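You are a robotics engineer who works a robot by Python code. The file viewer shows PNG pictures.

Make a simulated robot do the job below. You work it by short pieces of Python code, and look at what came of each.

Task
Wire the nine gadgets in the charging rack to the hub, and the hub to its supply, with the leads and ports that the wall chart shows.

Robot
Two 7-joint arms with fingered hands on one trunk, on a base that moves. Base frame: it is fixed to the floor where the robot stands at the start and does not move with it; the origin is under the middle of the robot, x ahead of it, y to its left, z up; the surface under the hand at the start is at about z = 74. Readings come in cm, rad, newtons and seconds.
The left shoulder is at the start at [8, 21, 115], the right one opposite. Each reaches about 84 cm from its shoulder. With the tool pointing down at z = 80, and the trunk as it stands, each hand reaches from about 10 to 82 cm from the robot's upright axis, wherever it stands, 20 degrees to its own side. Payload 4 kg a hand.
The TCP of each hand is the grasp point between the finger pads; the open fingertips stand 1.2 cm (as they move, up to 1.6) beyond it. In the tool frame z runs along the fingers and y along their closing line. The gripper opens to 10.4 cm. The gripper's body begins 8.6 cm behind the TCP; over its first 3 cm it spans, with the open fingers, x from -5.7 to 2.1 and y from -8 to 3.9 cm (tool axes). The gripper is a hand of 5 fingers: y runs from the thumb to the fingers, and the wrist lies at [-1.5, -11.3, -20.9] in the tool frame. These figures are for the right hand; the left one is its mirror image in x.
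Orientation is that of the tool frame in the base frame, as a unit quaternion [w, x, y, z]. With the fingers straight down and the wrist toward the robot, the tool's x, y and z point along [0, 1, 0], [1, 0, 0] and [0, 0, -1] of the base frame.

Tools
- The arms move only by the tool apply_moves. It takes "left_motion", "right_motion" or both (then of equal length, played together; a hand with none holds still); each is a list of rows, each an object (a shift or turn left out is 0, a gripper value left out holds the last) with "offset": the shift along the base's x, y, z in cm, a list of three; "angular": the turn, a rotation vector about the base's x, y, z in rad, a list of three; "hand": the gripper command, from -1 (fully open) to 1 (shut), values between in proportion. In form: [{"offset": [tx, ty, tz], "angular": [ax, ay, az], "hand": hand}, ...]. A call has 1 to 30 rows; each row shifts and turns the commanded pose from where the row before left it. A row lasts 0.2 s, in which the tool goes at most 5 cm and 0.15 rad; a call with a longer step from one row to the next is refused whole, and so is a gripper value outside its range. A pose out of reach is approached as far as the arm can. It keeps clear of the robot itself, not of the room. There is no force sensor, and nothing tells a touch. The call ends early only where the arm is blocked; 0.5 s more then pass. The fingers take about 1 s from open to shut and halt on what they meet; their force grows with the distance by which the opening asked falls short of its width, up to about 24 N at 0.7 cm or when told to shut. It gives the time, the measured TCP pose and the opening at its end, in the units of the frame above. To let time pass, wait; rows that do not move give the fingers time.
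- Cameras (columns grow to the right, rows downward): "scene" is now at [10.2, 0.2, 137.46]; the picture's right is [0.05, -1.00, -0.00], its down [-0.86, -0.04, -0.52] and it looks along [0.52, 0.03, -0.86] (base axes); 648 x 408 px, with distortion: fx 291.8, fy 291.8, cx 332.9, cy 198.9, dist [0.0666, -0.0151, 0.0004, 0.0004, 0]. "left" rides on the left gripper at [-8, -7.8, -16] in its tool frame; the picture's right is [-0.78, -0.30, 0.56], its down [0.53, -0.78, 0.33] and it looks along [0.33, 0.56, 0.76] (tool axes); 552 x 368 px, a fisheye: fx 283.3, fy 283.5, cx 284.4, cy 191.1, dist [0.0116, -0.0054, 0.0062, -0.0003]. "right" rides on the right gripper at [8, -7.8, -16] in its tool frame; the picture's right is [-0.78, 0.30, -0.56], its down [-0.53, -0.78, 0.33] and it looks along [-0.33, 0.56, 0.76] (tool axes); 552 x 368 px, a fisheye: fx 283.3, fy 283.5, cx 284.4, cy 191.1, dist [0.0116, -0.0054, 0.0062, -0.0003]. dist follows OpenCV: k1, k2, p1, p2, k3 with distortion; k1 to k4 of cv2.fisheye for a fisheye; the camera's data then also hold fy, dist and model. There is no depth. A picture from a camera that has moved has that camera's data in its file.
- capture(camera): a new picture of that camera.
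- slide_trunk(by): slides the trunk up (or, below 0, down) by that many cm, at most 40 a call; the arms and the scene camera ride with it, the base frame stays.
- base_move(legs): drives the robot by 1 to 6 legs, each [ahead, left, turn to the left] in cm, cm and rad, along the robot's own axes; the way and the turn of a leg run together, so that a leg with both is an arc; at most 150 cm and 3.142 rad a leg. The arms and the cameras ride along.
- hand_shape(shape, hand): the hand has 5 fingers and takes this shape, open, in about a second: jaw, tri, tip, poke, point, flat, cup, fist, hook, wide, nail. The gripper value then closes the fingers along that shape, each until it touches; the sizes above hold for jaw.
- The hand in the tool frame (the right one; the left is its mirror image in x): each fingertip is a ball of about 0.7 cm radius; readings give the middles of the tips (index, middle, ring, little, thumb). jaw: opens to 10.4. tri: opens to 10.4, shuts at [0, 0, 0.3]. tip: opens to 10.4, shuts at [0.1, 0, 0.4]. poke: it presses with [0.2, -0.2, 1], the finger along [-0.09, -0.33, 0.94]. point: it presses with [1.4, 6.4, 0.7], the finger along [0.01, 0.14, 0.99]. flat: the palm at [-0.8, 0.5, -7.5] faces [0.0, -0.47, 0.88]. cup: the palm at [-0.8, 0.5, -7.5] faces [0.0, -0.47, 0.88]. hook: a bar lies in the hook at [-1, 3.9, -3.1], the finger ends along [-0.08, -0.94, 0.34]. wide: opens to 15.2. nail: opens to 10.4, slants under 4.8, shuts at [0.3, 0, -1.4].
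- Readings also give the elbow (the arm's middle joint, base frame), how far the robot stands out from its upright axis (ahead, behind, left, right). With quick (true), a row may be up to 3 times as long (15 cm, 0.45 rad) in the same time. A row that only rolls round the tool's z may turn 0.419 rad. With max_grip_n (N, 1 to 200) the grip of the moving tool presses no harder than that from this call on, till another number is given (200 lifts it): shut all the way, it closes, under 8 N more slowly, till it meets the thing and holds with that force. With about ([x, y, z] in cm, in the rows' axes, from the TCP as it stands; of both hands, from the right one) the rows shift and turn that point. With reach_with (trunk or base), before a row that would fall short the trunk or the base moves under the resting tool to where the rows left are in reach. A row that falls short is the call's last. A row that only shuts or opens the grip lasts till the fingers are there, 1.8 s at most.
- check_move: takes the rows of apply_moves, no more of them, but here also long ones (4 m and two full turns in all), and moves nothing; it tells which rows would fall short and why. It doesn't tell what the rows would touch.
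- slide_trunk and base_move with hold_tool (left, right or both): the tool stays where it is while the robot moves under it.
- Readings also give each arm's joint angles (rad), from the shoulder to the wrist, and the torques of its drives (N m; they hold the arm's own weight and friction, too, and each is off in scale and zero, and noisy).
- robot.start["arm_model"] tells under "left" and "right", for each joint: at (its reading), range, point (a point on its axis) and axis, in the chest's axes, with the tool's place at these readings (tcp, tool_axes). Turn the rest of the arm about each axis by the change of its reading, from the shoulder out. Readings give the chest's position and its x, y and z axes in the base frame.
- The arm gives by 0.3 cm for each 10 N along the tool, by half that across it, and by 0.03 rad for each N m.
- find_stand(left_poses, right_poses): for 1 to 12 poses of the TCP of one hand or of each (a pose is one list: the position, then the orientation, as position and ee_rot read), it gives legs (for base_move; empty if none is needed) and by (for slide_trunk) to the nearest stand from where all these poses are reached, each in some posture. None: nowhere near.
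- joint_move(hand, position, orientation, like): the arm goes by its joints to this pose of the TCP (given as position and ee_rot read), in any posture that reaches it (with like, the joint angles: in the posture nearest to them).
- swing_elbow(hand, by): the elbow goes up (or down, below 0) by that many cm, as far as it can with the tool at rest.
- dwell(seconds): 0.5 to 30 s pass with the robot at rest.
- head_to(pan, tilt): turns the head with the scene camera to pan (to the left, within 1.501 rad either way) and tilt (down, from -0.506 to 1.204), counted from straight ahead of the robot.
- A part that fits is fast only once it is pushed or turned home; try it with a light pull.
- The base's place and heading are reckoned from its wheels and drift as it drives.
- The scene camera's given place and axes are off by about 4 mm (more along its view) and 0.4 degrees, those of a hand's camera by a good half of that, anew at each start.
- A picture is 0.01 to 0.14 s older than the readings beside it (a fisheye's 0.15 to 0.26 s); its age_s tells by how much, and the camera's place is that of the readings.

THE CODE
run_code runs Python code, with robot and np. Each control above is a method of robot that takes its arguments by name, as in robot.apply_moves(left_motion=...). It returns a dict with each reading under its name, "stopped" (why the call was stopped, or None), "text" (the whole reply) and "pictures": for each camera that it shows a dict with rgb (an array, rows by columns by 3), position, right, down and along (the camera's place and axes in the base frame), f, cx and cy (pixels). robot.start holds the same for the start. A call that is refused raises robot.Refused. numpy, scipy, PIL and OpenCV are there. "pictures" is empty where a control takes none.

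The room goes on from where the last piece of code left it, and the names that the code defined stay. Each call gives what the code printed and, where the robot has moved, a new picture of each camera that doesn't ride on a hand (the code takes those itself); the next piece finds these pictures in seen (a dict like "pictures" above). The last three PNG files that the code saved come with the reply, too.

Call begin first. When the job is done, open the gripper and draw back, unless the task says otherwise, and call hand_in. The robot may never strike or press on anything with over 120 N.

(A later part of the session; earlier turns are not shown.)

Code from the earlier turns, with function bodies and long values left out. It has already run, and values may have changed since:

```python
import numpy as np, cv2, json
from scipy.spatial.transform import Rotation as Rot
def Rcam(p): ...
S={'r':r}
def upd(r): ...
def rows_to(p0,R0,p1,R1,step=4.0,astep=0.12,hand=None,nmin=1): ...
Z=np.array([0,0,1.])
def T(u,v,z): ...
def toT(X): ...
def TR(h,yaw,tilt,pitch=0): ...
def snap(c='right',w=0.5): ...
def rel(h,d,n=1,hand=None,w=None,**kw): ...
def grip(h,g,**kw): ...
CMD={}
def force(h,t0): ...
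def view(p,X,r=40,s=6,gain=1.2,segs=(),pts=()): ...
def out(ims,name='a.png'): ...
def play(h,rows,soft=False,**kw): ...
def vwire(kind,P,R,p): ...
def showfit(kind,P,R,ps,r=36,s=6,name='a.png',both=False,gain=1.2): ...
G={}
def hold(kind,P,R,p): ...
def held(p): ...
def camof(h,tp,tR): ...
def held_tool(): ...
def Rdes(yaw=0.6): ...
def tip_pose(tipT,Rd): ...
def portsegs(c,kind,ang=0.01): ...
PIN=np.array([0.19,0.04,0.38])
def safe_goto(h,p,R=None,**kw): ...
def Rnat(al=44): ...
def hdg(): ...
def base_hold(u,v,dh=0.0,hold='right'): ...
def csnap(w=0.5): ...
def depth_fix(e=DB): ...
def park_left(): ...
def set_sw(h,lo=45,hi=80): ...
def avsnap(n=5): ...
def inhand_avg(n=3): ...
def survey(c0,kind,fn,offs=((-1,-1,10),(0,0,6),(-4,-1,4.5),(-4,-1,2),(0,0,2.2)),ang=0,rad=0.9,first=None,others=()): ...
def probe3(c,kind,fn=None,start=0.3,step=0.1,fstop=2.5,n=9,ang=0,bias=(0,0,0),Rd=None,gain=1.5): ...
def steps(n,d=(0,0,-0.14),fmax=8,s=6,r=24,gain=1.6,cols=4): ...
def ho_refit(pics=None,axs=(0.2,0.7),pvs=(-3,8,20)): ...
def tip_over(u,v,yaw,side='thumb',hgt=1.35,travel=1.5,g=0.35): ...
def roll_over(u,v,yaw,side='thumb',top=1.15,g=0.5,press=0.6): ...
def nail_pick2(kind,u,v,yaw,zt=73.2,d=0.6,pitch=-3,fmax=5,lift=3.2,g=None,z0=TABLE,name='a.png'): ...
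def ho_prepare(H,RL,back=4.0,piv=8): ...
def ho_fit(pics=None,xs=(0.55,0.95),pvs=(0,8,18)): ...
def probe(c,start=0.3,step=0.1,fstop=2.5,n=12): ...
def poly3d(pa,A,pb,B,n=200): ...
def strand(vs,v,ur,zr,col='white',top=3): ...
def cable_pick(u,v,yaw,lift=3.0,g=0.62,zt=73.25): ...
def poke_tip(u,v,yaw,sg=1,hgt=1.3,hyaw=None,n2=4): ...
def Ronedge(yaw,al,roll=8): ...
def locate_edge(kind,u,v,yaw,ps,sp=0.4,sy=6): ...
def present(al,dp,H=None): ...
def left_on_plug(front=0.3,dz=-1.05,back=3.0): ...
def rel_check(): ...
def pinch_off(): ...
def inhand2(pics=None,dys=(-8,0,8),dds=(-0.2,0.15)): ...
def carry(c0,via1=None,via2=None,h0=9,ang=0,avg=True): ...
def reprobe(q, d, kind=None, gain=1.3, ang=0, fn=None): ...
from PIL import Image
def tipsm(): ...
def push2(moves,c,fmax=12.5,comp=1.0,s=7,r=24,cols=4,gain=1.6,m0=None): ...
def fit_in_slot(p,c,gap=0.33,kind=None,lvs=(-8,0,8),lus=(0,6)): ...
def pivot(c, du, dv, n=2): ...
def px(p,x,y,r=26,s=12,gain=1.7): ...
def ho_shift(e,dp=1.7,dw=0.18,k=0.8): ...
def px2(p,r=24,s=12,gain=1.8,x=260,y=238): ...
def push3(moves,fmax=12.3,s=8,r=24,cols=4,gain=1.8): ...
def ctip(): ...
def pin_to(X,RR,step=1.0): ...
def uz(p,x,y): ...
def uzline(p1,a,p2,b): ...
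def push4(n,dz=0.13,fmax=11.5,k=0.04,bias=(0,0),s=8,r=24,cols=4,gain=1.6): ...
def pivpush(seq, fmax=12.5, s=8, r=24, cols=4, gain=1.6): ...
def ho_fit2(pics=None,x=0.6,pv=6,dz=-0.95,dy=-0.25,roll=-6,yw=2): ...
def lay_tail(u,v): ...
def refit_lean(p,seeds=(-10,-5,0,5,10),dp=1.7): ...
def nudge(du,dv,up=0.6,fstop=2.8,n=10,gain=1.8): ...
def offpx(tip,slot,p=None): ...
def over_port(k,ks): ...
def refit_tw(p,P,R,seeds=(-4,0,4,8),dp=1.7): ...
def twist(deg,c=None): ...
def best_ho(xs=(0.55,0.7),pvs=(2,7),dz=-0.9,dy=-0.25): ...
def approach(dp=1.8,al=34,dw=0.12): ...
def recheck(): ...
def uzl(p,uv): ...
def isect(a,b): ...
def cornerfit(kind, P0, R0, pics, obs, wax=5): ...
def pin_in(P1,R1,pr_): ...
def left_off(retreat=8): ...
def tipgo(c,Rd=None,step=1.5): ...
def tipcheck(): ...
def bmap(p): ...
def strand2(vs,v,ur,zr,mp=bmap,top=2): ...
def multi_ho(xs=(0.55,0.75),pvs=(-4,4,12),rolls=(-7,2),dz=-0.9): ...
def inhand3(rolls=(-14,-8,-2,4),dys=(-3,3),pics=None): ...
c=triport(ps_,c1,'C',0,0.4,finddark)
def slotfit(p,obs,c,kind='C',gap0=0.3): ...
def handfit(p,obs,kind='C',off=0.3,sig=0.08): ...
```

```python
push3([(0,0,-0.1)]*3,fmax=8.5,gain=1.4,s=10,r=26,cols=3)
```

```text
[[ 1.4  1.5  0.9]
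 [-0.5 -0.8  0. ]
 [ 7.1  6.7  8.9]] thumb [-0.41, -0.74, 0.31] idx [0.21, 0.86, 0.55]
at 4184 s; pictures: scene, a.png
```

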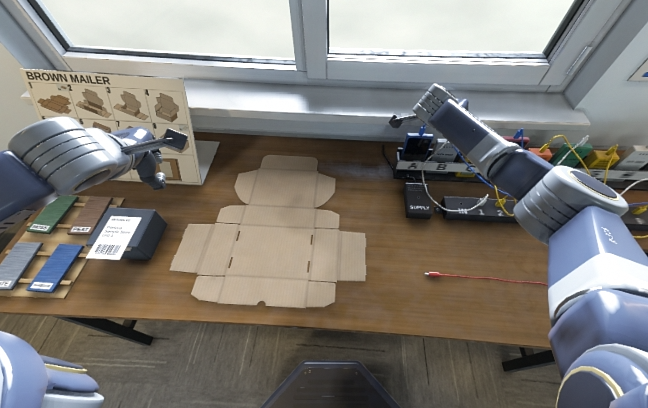

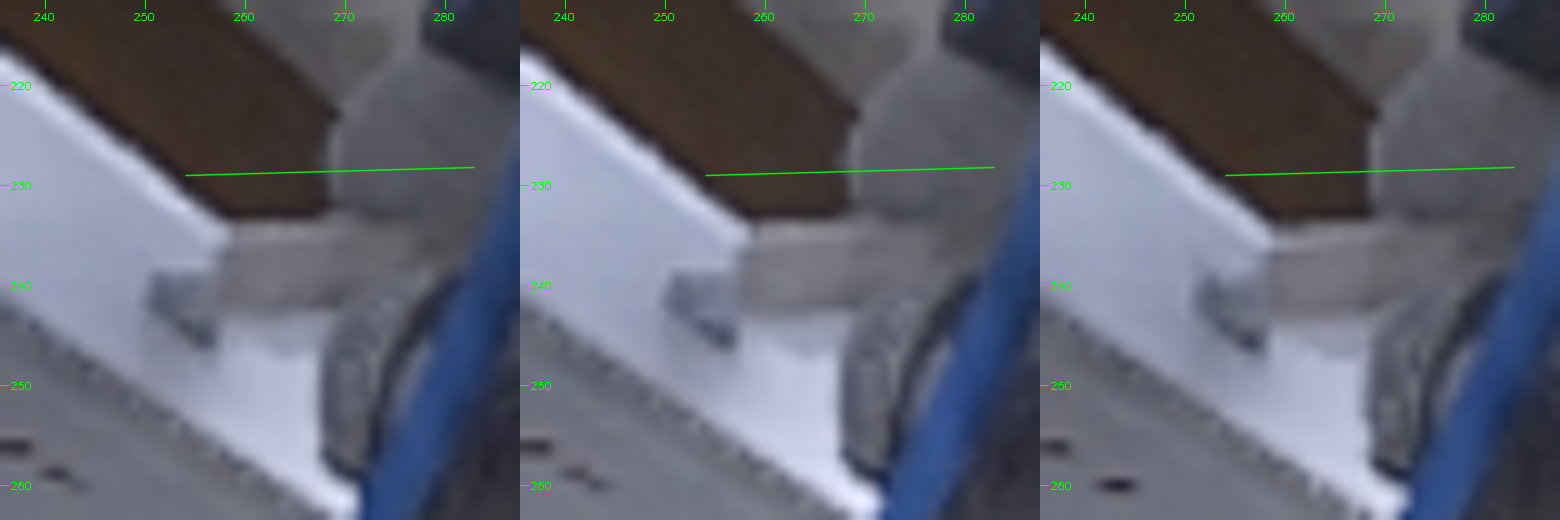

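```python
rel('right',(0,0,1.2),4); print(force('right',S['t0'])); rel('right',(0,0,8),6); p=csnap()
print(S['r']['right_fingertips'][0],S['r']['right_fingertips'][4]); a=px(p,270,240,32,10,1.6)
res=refit_lean(p,seeds=(-5,0,5,10)); r2_=refit_tw(p,res[0][1],res[0][2],seeds=(-12,-8,-4,0)); hold('C',*r2_[0][1:],p)
tipgo((68,-26,99),Rdes(0)); tipgo((57,-27,96),Rdes(0)); p=csnap(); P,R=held(p)
out([a,view(p,P+Z,32,10,1.6,segs=[(vwire('C',P,R,p),(255,0,255))])]); print(S['r']['right_fingertips'][0],S['r']['right_fingertips'][4])
```

```text
[ 0.96 -0.16 -0.86]
[0.21, 0.86, 0.55] [-0.26, -0.7, 0.38]
-5 14.9 up [0.03 0.01 1.  ] w [ 0.05  1.   -0.01] tip shift [-0.18 -0.12  0.05]
0 15.1 up [ 0.05 -0.04  1.  ] w [0.04 1.   0.04] tip shift [-0.21 -0.02  0.06]
5 13.6 up [-0.02 -0.12  0.99] w [0.06 0.99 0.12] tip shift [-0.14  0.16  0.06]
10 13.4 up [-0.01 -0.18  0.98] w [0.06 0.98 0.18] tip shift [-0.16  0.32  0.06]
-12 14.2 up [ 0.06 -0.04  1.  ] w [-0.17  0.98  0.05]
-8 16.0 up [ 0.06 -0.04  1.  ] w [-0.07  1.    0.05]
-4 15.7 up [ 0.06 -0.04  1.  ] w [-0.02  1.    0.04]
0 15.4 up [ 0.05 -0.04  1.  ] w [0.03 1.   0.04]
[0.21, 0.86, 0.55] [-0.26, -0.7, 0.38]
at 4193 s; pictures: scene, a.png
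```

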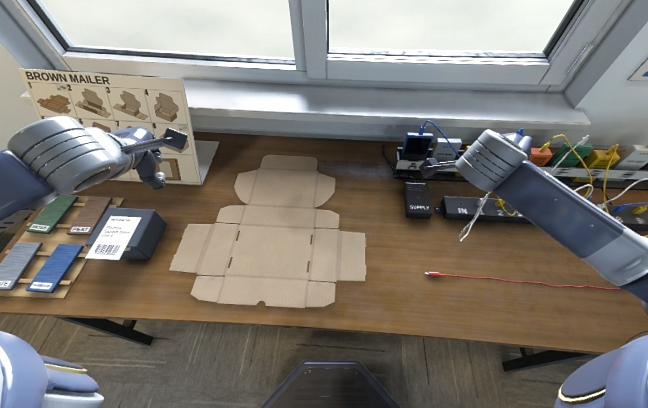

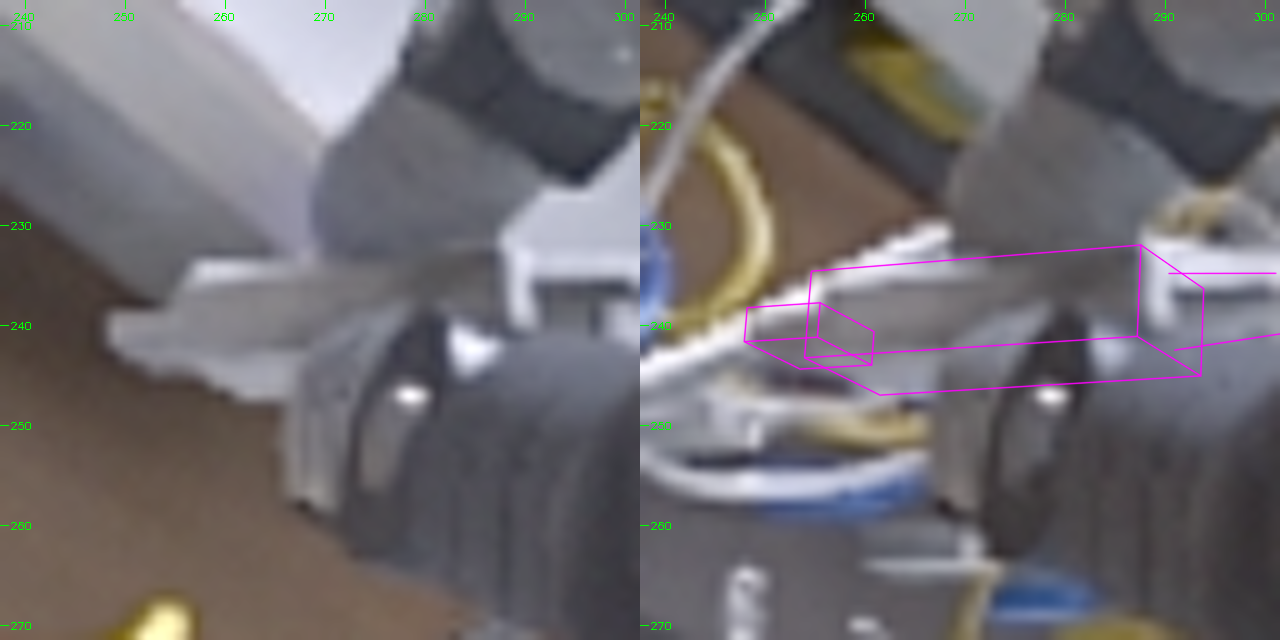

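```python
base_hold(3,-23); set_sw('right',45,75)
RL0=TR('left',hdg()-18,-10,-35); Rp=RL0@Rot.from_rotvec(np.radians([-4,6,2])).as_matrix()
tp,tR=tip_pose(np.array([53,-21,91.]),Rp); safe_goto('right',tp,tR,step=1.5,astep=0.06); set_sw('right',45,75); print(S['r']['right_fingertips'][0],S['r']['right_fingertips'][4])
P,R=held(snap('right')); grip('left',0.5,max_grip_n=200)
t=P-RL0@np.array([0.6,-0.2,-0.95])+8*RL0[:,0]
safe_goto('left',t+6*RL0[:,0]+Z*3,RL0); safe_goto('left',t,RL0,step=1.5); set_sw('left',40,75)
inhand3(rolls=(-14,-8,-2),dys=(0,5))
```

```text
base (array([  3.19, -23.94]), np.float64(-0.005862327915529347))
right tcp [ 56.63 -27.73  98.61] q [-0.1   1.3  -1.49  1.23  0.42 -2.01  1.26] elb [ 39.62 -44.06 115.02] sw 78 open 0.0
right tcp [ 52.53 -23.66  91.38] q [ 0.61  1.07 -1.49  1.41  1.45 -1.15  1.92] elb [ 30.87 -61.66 108.66] sw 67 open 0.0
[0.19, 0.88, 0.41] [-0.26, -0.7, 0.38]
left tcp [ 55.93 -14.98  88.85] q [ 1.31  0.61 -1.95  1.76 -0.29 -0.39  1.09] elb [13.76 14.74 98.86] sw 47 open 2.56
-14 0 38.1 [-16.49   4.79   0.04]
-14 5 38.9 [-14.37   6.4   -0.81]
-8 0 37.6 [-8.72  5.31 -0.47]
-8 5 38.7 [-8.58  5.98 -0.64]
-2 0 35.4 [-3.12  6.3   0.33]
-2 5 36.8 [-3.21  7.01  0.06]
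open 0.0 score 39.7 ax -0.22 pinch [-0.19  0.43  0.65] rot vs natural [-14.45   6.46  -0.81]
PIN in plug frame [-1.66  0.57 -0.2 ]
at 4216 s; pictures: scene, a.png
```

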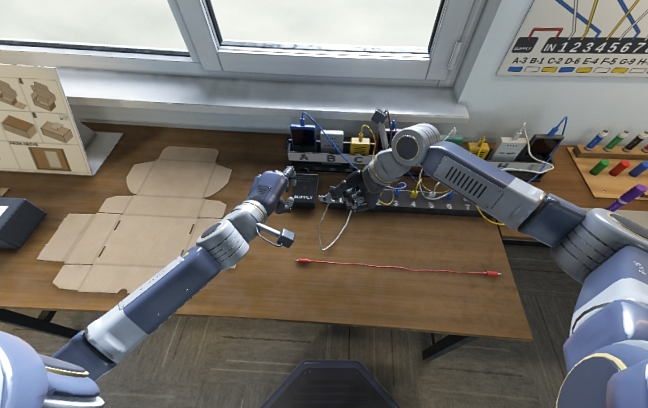

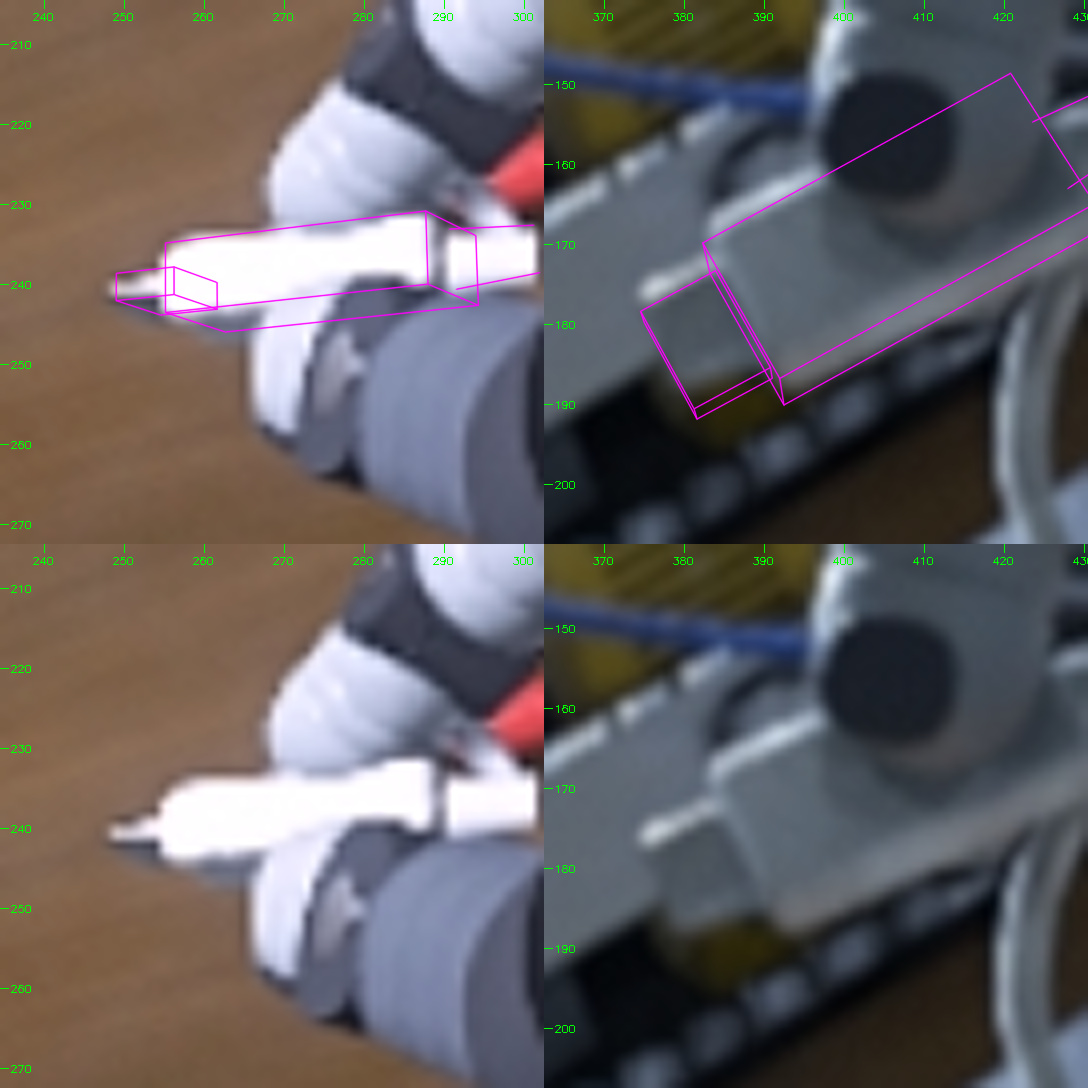

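```python
pr_,pl_=S['pics']; P,R=held(pr_)
P,R=cornerfit('C',P,R,S['pics'],[(1,(0,1,-1),(382.7,166.8)),(1,(0,-1,1),(392.3,188.3)),(1,(-1.0,1,-1),(397.3,159.5)),(0,(0,1,1),(255.5,234.0)),(0,(-2.6,1,1),(288.3,231.2)),(0,(0,1,-1),(254.7,243.3)),(0,(0,-1,-1),(262.5,247.3))],wax=8)
hold('C',P,R,pr_); pinch_off(); print(np.degrees(Rot.from_matrix(Rnat(33).T@held_tool()[1]).as_rotvec()))
def left_on_plug2(front=0.65,dz=-1.0,dy=-0.2):
    p=snap('right'); P,R=held(p); RL=R@Rot.from_rotvec(np.radians([-3,3,2])).as_matrix().T; t=P-RL@np.array([front,dy,dz])
    pl=snap('left',0); c=camof('left',*CMD['left']); t=t+0.7*(c['position']-pl['position'])
    grip('left',0.52,max_grip_n=200); safe_goto('left',t+4*RL[:,0]-1.5*RL[:,2],RL,step=1.5,astep=0.06); play('left',rows_to(*CMD['left'],t+1.2*RL[:,0],RL,1.0))
left_on_plug2(); e=rel_check(); print(S['r']['left_fingertips'][0],S['r']['left_fingertips'][4])
```

```text
res [-0.4  0.5  0.2 -0.3  0.2 -0.1 -0.   0.5  0.2 -0.2  0.2 -0.2 -0.4 -0.2  0.2 -0.   0.1 -0.1]
in left tool [-7.49 -0.51 -1.07] rot [-2.47  7.74  2.84] ax -0.23
PIN in plug frame [-1.6   0.48 -0.18]
[-8.31  6.1   0.35]
score 32.9 in left tool [-0.7  -0.38 -1.19] rot [-2.97  3.04  2.05] ax -0.05
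[-0.2, 2.02, -1.31] [-0.33, -2.13, -1.52]
at 4220 s; pictures: scene, a.png
```

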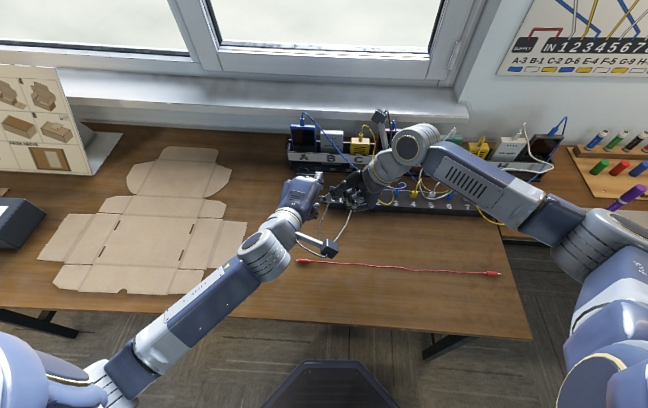

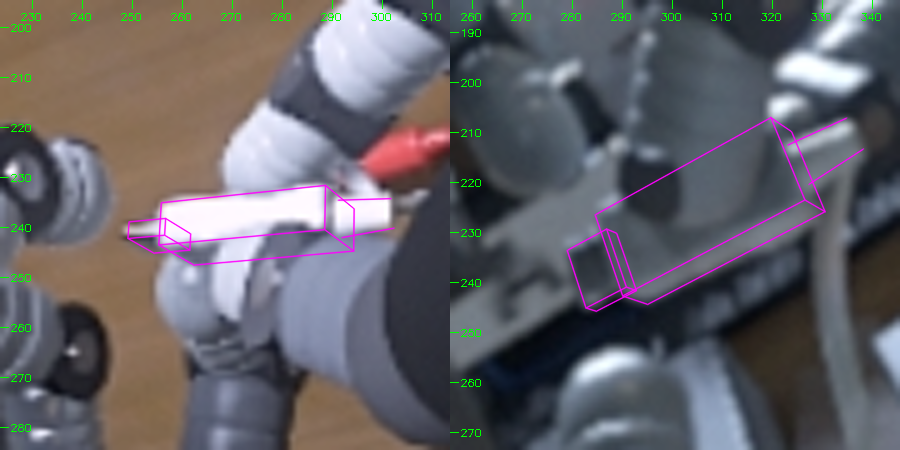

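```python
RL=CMD['left'][1]; d=RL@(e-np.array([0.3,-0.22,-1.02])); play('left',rows_to(*CMD['left'],CMD['left'][0]+d,RL,0.5))
e=rel_check(); Image.open('a.png').save('b.png')
```

```text
score 21.6 in left tool [ 0.24 -0.24 -0.97] rot [-2.83  3.11  2.22] ax -0.09
at 4221 s; pictures: scene, a.png, b.png
```

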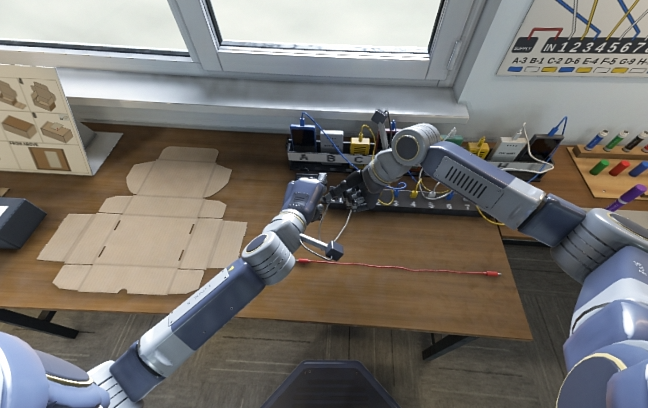

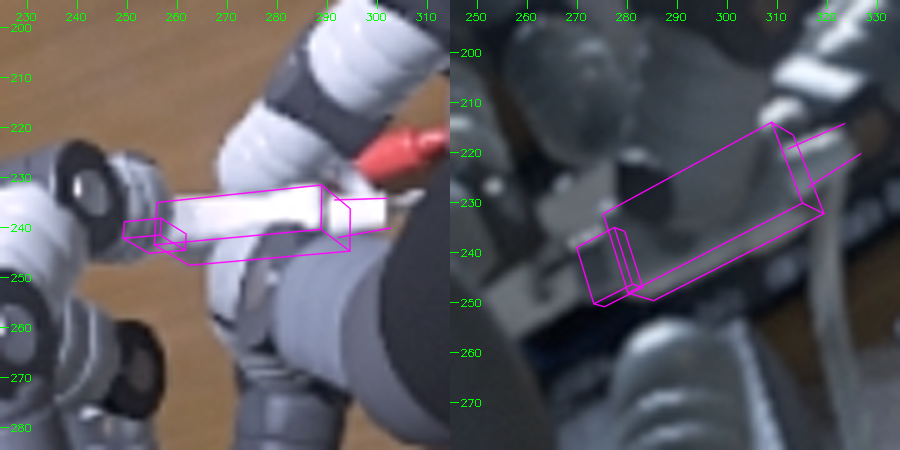

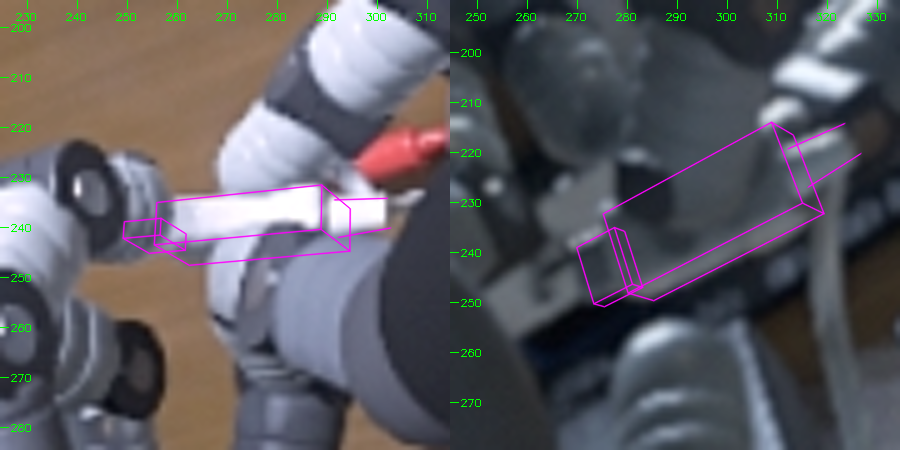

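```python
d=RL@(e-np.array([0.32,-0.22,-1.07])); play('left',rows_to(*CMD['left'],CMD['left'][0]+d,RL,0.5))
print('left',grip('left',1.0,max_grip_n=5),S['r']['left_fingertips'][0],S['r']['left_fingertips'][4],'right',S['r']['right_fingertips'][0],S['r']['right_fingertips'][4])
a,b=snap('right'),snap('left',0); out([px(a,275,238,40,7,1.0),px(b,297,230,40,7,1.6)],'b.png')
```

```text
left 0.77 [-0.41, 1.01, -1.34] [-0.26, -1.34, -1.48] right [0.19, 0.88, 0.41] [-0.26, -0.7, 0.38]
at 4224 s; pictures: scene, b.png
```

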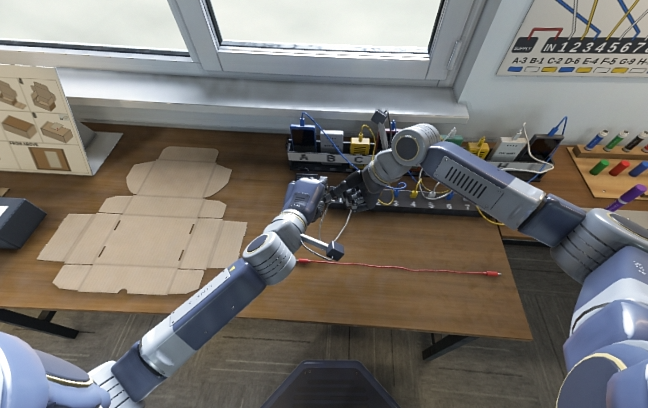

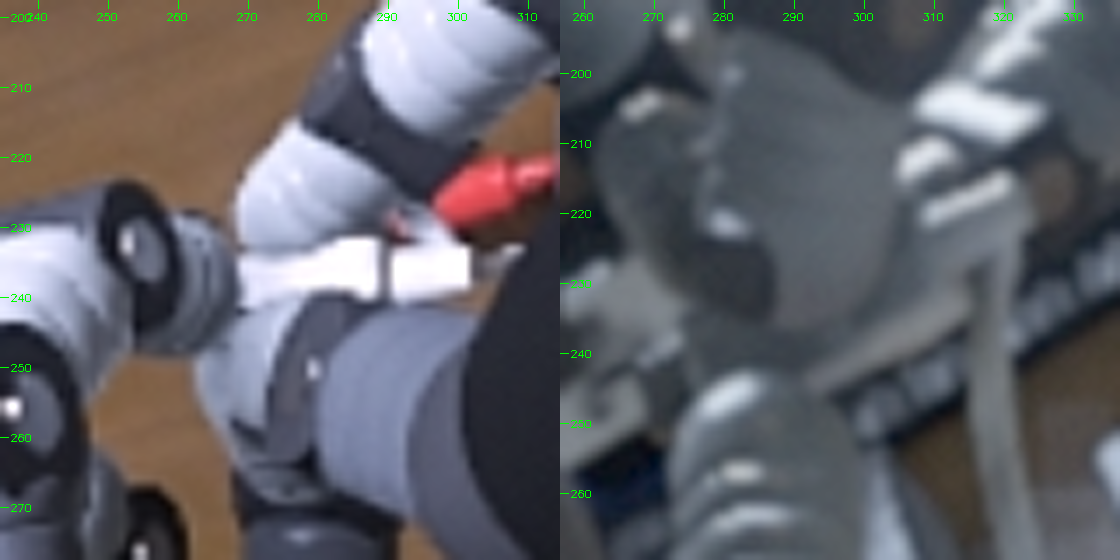

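```python
grip('right',0.5,max_grip_n=200); upd(robot.dwell(seconds=0.5)); print(S['r']['left_opening'])
e=recheck(); Image.open('a.png').save('c.png')
```

```text
0.76
score 18.2 ax -0.27 PIN in plug frame [-1.54  0.64 -0.12] axis vs natural [ 0.96 -0.2  -0.2 ]
at 4227 s; pictures: scene, a.png, b.png, c.png
```

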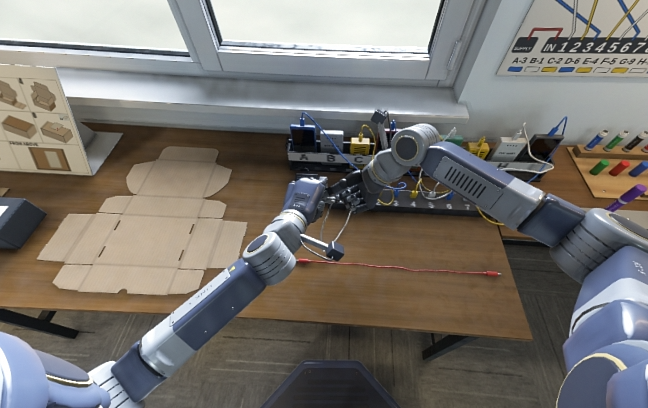

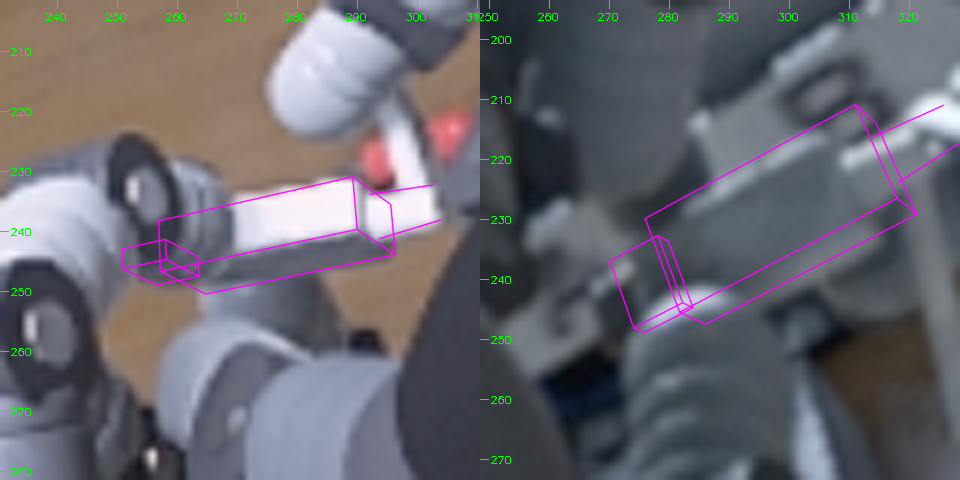

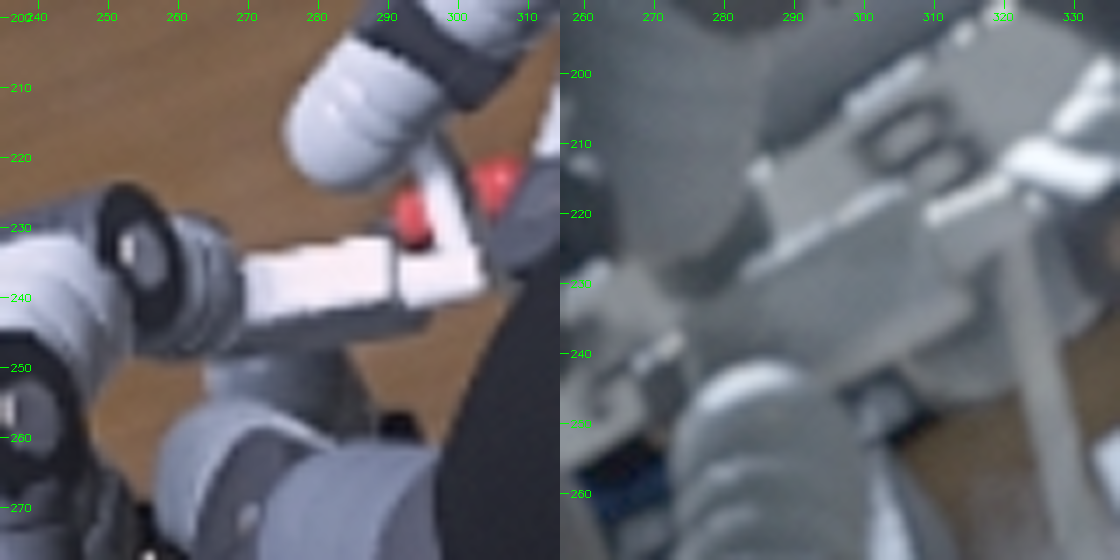

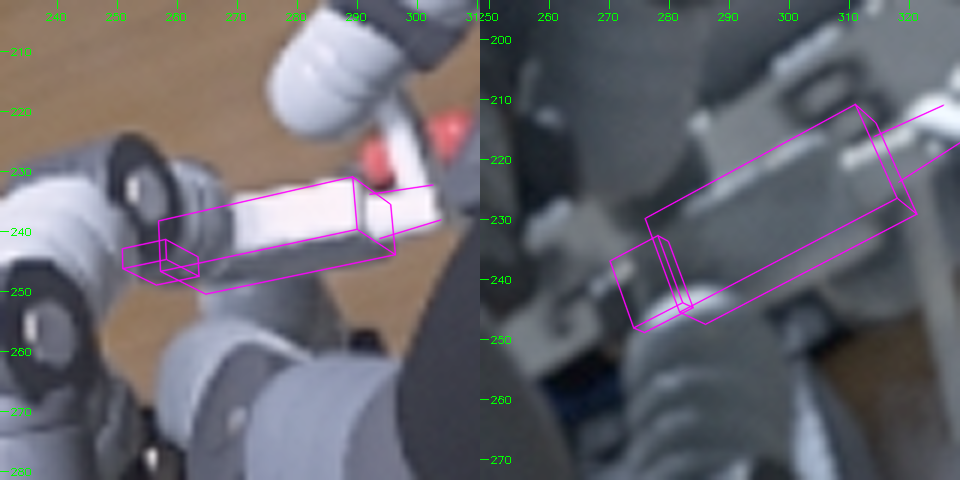

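```python
P,R=cornerfit('C',*S['ho'],S['pics'],[(1,(-2.6,1,-1),(306.5,215.2)),(1,(-0.7,1,-1),(283,228)),(1,(-2.6,-1,1),(316.3,233.3)),(0,(-2.6,1,1),(290,230.8)),(0,(-2.6,1,-1),(290.6,240)),(0,(-2.6,-1,-1),(296.3,243.8)),(0,(-1.0,1,1),(270,234.0))],wax=8)
pin_in(P,R,S['pics'][0]); S['ho']=(P,R)
def ho_move(dp=1.7,al=33,dw=0.1):
    P1,R1=S['ho']; pr_=S['pics'][0]
    c=camof('right',*CMD['right']); M=Rcam(c)@Rcam(pr_).T; P1=c['position']+M@(P1-pr_['position']); R1=M@R1
    RR=R1@Rnat(al).T; t=P1-dp*R1[:,0]+dw*R1[:,1]-RR@PIN
    play('right',rows_to(CMD['right'][0],CMD['right'][1],t,RR,0.3,0.04)); S['dp']=dp; S['al']=al
ho_move(dp=1.7,al=34,dw=0.08); Pc,Rc=S['ho']
pl_=snap('left'); pr_=snap('right',0); S['pics']=(pr_,pl_); print(S['r']['left_opening'])
tipcheck(); out([px(pr_,275,238,40,7,1.0),px(pl_,297,230,40,7,1.6)],'b.png')
```

```text
res [ 0.8 -0.2 -0.8  0.1  1.1 -0.   0.2  0.3 -0.3 -0.1 -0.5  0.4 -0.6 -0.2 -0.  -0.2  0.1  2. ]
in left tool [ 0.28 -0.19 -0.95] rot [-3.11  4.37  2.64] ax 0.03
PIN in plug frame [-1.55  0.7  -0.22] rot vs natural [-8.52  7.74  1.11]
0.76
thumb in plug frame [-1.47  0.02 -2.1 ] index [-1.78 -0.55  1.93]
at 4229 s; pictures: scene, a.png, b.png
```

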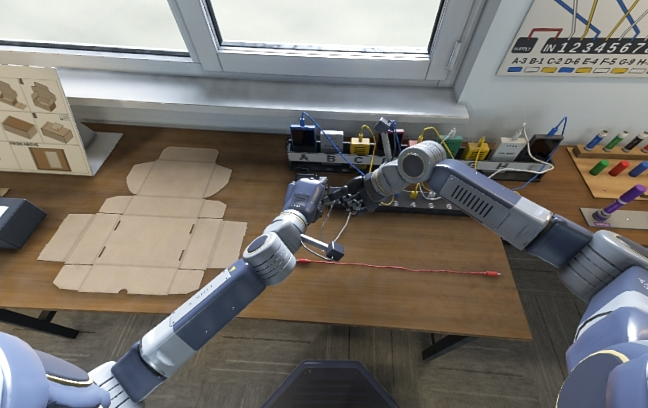

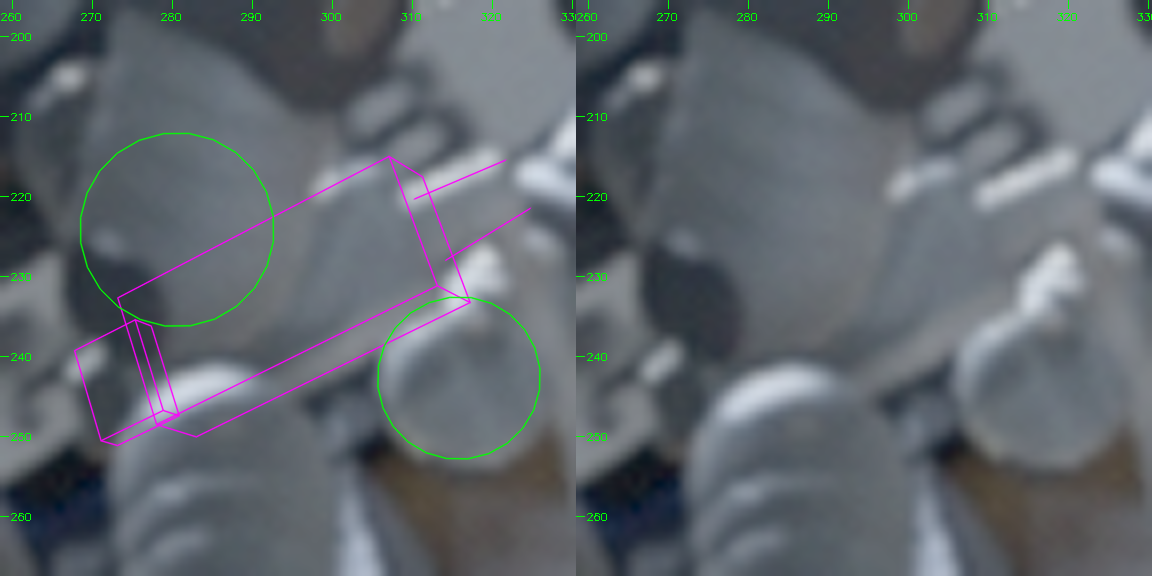

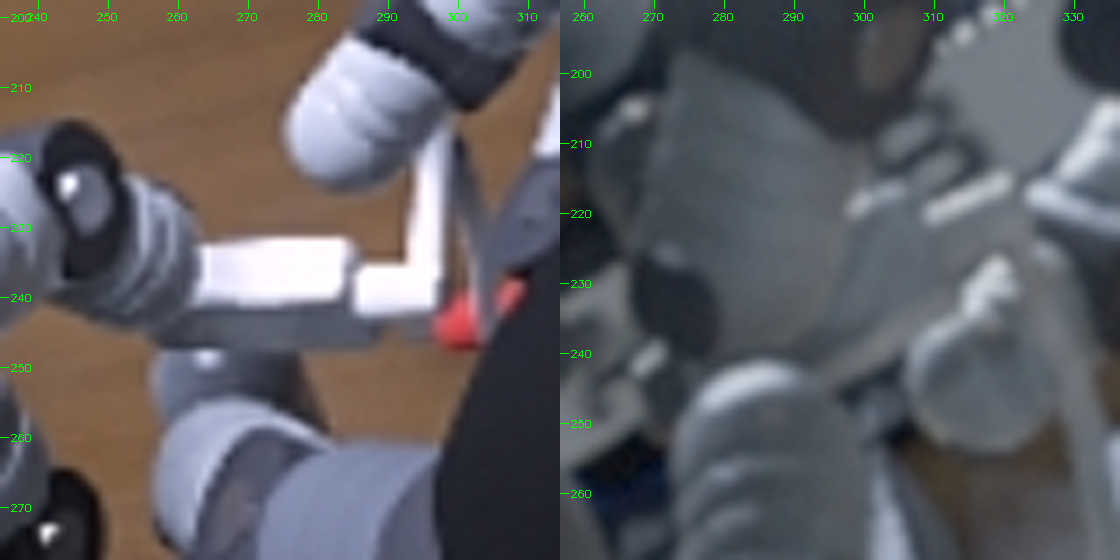

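```python
rel('right',toT(Rc@np.array([0.1,0.24,0.05])))
pl_=snap('left'); pr_=snap('right',0); S['pics']=(pr_,pl_); tipcheck(); out([px(pr_,275,238,40,7,1.0),px(pl_,297,230,40,7,1.6)],'b.png')
```

```text
thumb in plug frame [-1.5   0.4  -2.29] index [-1.81 -0.17  1.74]
at 4230 s; pictures: scene, a.png, b.png
```

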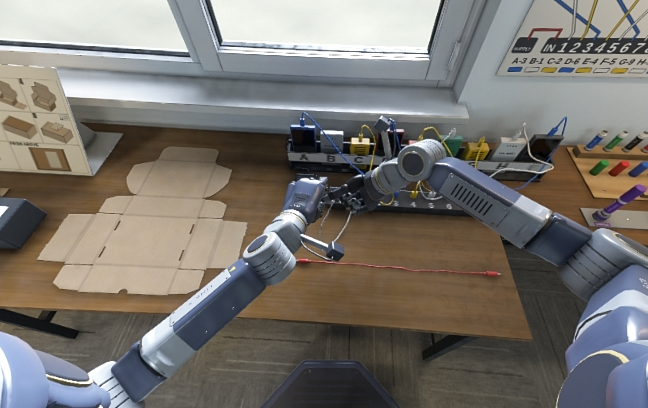

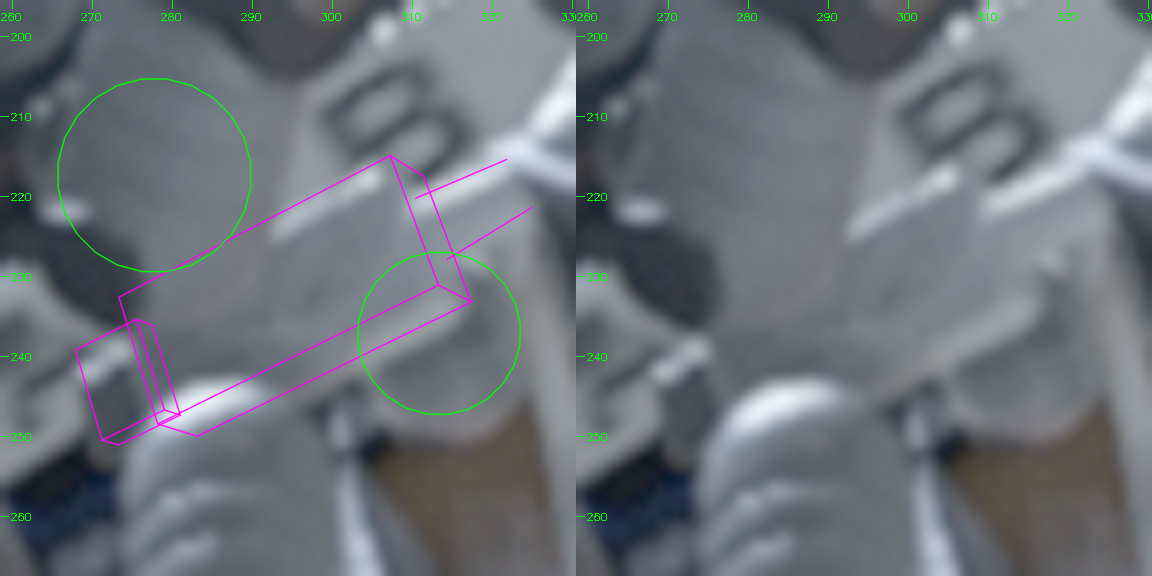

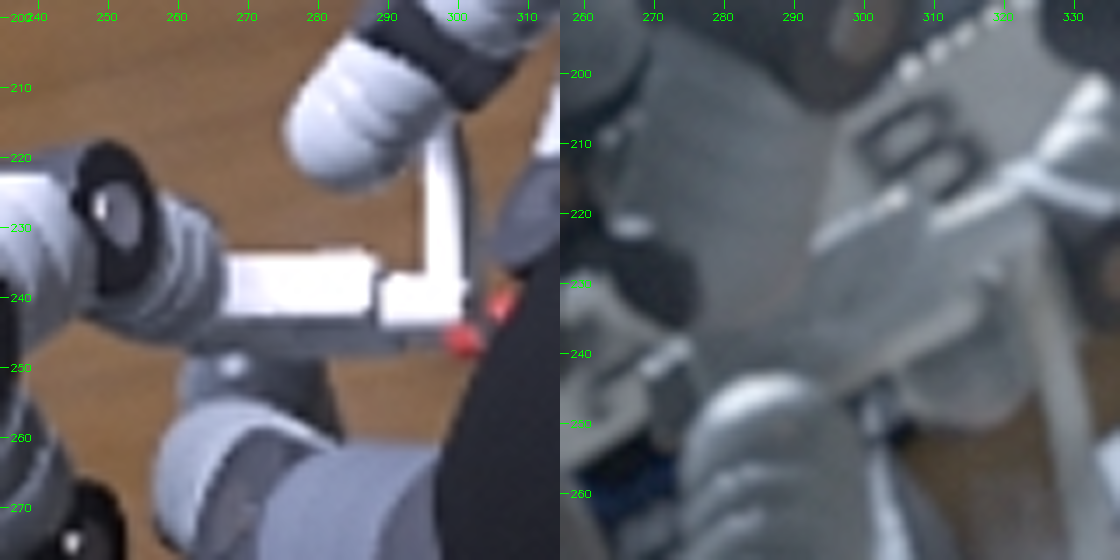

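```python
rel('right',toT(Rc@np.array([-0.05,-0.1,-0.03])))
print('right grip',grip('right',1.0,max_grip_n=9),S['r']['right_fingertips'][0],S['r']['right_fingertips'][4],S['r']['left_opening'])
a,b=snap('right'),snap('left',0); out([px(a,275,238,40,6,1.0),px(b,297,230,40,6,1.6)],'b.png')
if abs(S['r']['right_fingertips'][0][0])<0.35:
    left_off(); inhand3(rolls=(-6,0,5),dys=(-3,3))
```

```text
right grip 0.08 [0.13, 0.69, 0.33] [0.05, -0.82, 0.26] 0.66
0.08 [0.13, 0.75, 0.4] [0.05, -0.82, 0.26]
-6 -3 40.1 [-7.53  0.09 -3.39]
-6 3 39.2 [-9.65  1.72 -0.76]
0 -3 38.7 [-1.84  0.16 -3.3 ]
0 3 39.5 [-1.21  3.9  -0.06]
5 -3 36.7 [ 4.12  2.24 -1.42]
5 3 37.3 [ 3.71  3.12 -1.79]
open 0.08 score 40.9 ax -0.20 pinch [-0.04  0.26  0.48] rot vs natural [-7.87  0.17 -3.49]
PIN in plug frame [-1.65  0.3  -0.15]
at 4237 s; pictures: scene, b.png, a.png
```

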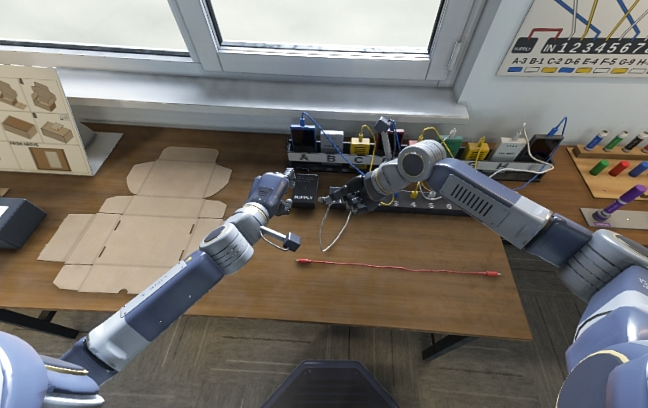

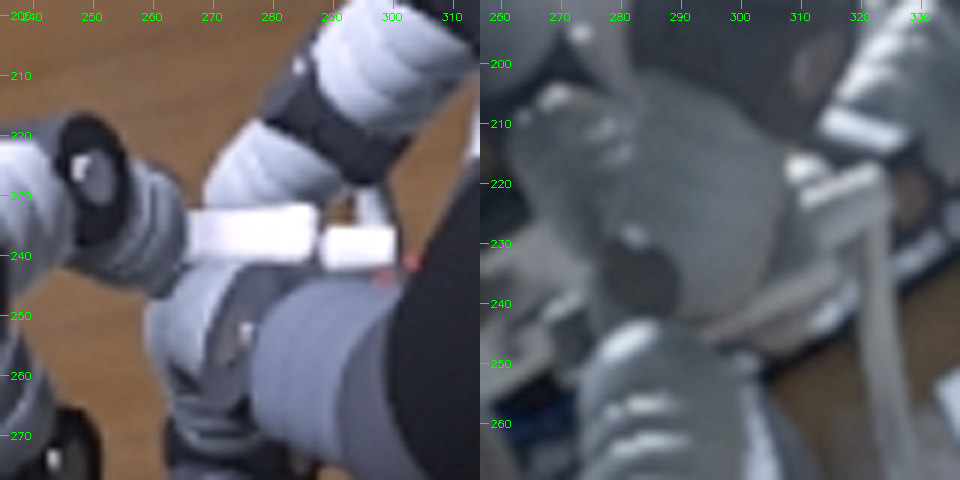

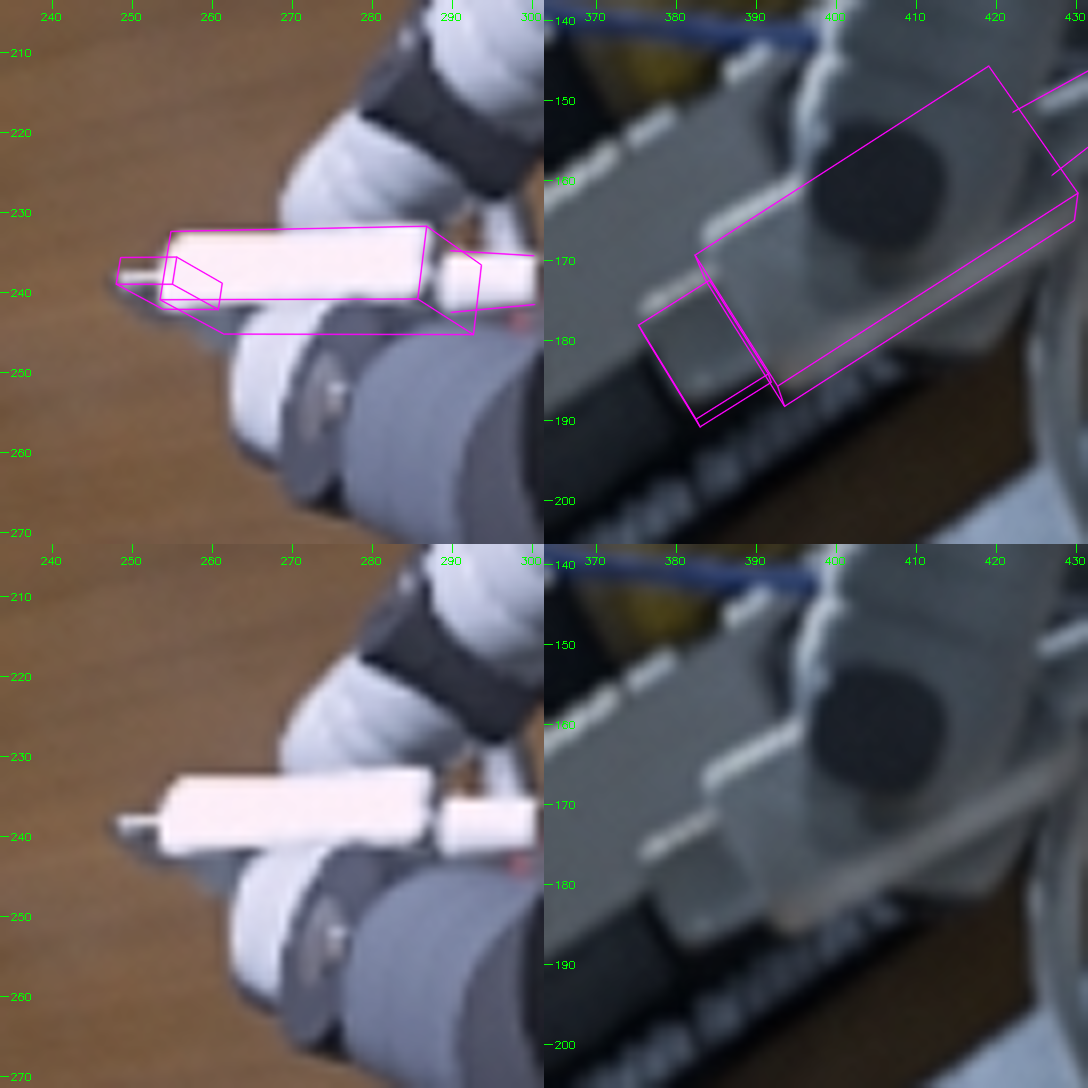

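```python
pr_,pl_=S['pics']; P,R=held(pr_)
P,R=cornerfit('C',P,R,S['pics'],[(1,(0,1,-1),(382.8,166.0)),(1,(0,-1,1),(393.3,187.3)),(1,(-0.95,1,-1),(396.3,159.0)),(1,(-2.4,-1,1),(427,167.3)),(0,(0,1,1),(255.3,232.2)),(0,(-2.6,1,1),(287.8,231.2)),(0,(0,1,-1),(253.3,241.8)),(0,(0,-1,-1),(261.5,247.3))],wax=8)
hold('C',P,R,pr_); pinch_off(); print(np.degrees(Rot.from_matrix(Rnat(34).T@held_tool()[1]).as_rotvec()))
showfit('C',P,R,[pr_,pl_],r=34,s=8,gain=1.0)
```

```text
res [-0.3  0.8 -0.3 -0.5  0.2 -0.1  0.5 -0.2 -0.3  0.9  0.2 -0.2  0.4 -0.4 -0.5 -0.3  0.2  0.1  0.1  0.3]
in left tool [-7.57 -0.37 -0.84] rot [-5.8   7.38  1.13] ax -0.19
PIN in plug frame [-1.58  0.25 -0.14]
[-2.39  3.33 -1.64]
at 4237 s; pictures: a.png
```

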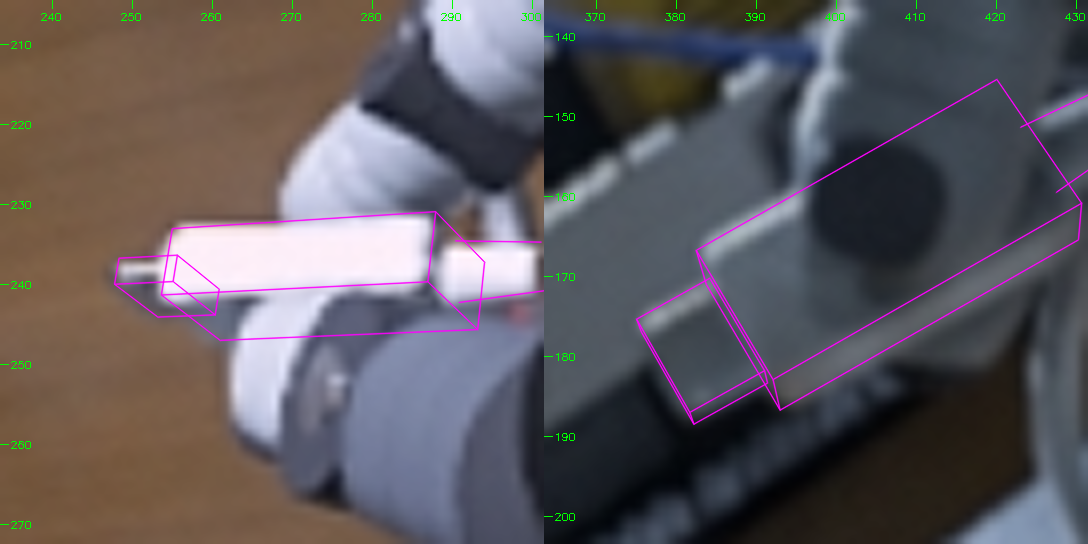

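```python
depth_fix(); pinch_off(); rel('left',(-2,8,4),4); park_left()
safe_goto('right',T(54,-28,97),step=1.5)
tipgo((57,-29,96),Rdes(0),step=1.5); set_sw('right',45,75)
base_hold(7,9.5); set_sw('right',45,75)
tipgo((66,-26,99),Rdes(0)); tipgo(c+[-2,0,10],Rdes(-1.5)); tipgo(c+[-2,0,6],Rdes(-1.5)); set_sw('right',45,75)
p=snap('right'); Image.fromarray(p['rgb']).resize((1104,736),Image.LANCZOS).save('b.png'); P,R=held(p)
out([view(p,P+Z,30,10,1.5,segs=[(vwire(G['kind'],P,R,p),(255,0,255))]),view(p,T(*c),30,10,1.2,segs=[(portsegs(c,'C',0),(0,255,0))])])
print(S['r']['right_fingertips'][0],S['r']['right_fingertips'][4])
```

```text
PIN in plug frame [-1.45  0.04 -0.05]
right tcp [ 56.84 -28.99  98.48] q [-0.02  1.16 -1.34  1.36  0.17 -1.98  1.03] elb [ 38.34 -46.62 110.87] sw 65 open 0.08
base (array([6.9 , 9.02]), np.float64(-0.007862327915529349))
right tcp [ 57.07 -29.4   98.58] q [ 1.2   1.1  -1.57  1.92  0.2  -1.5   0.63] elb [ 22.43 -37.3  109.85] sw 67 open 0.08
right tcp [ 76.38 -23.74  96.4 ] q [ 0.51  1.23 -1.36  1.03  0.25 -1.26  0.67] elb [ 38.4  -27.47 112.59] sw 70 open 0.08
[0.13, 0.75, 0.4] [-0.16, -0.88, 0.29]
at 4262 s; pictures: scene, b.png, a.png
```

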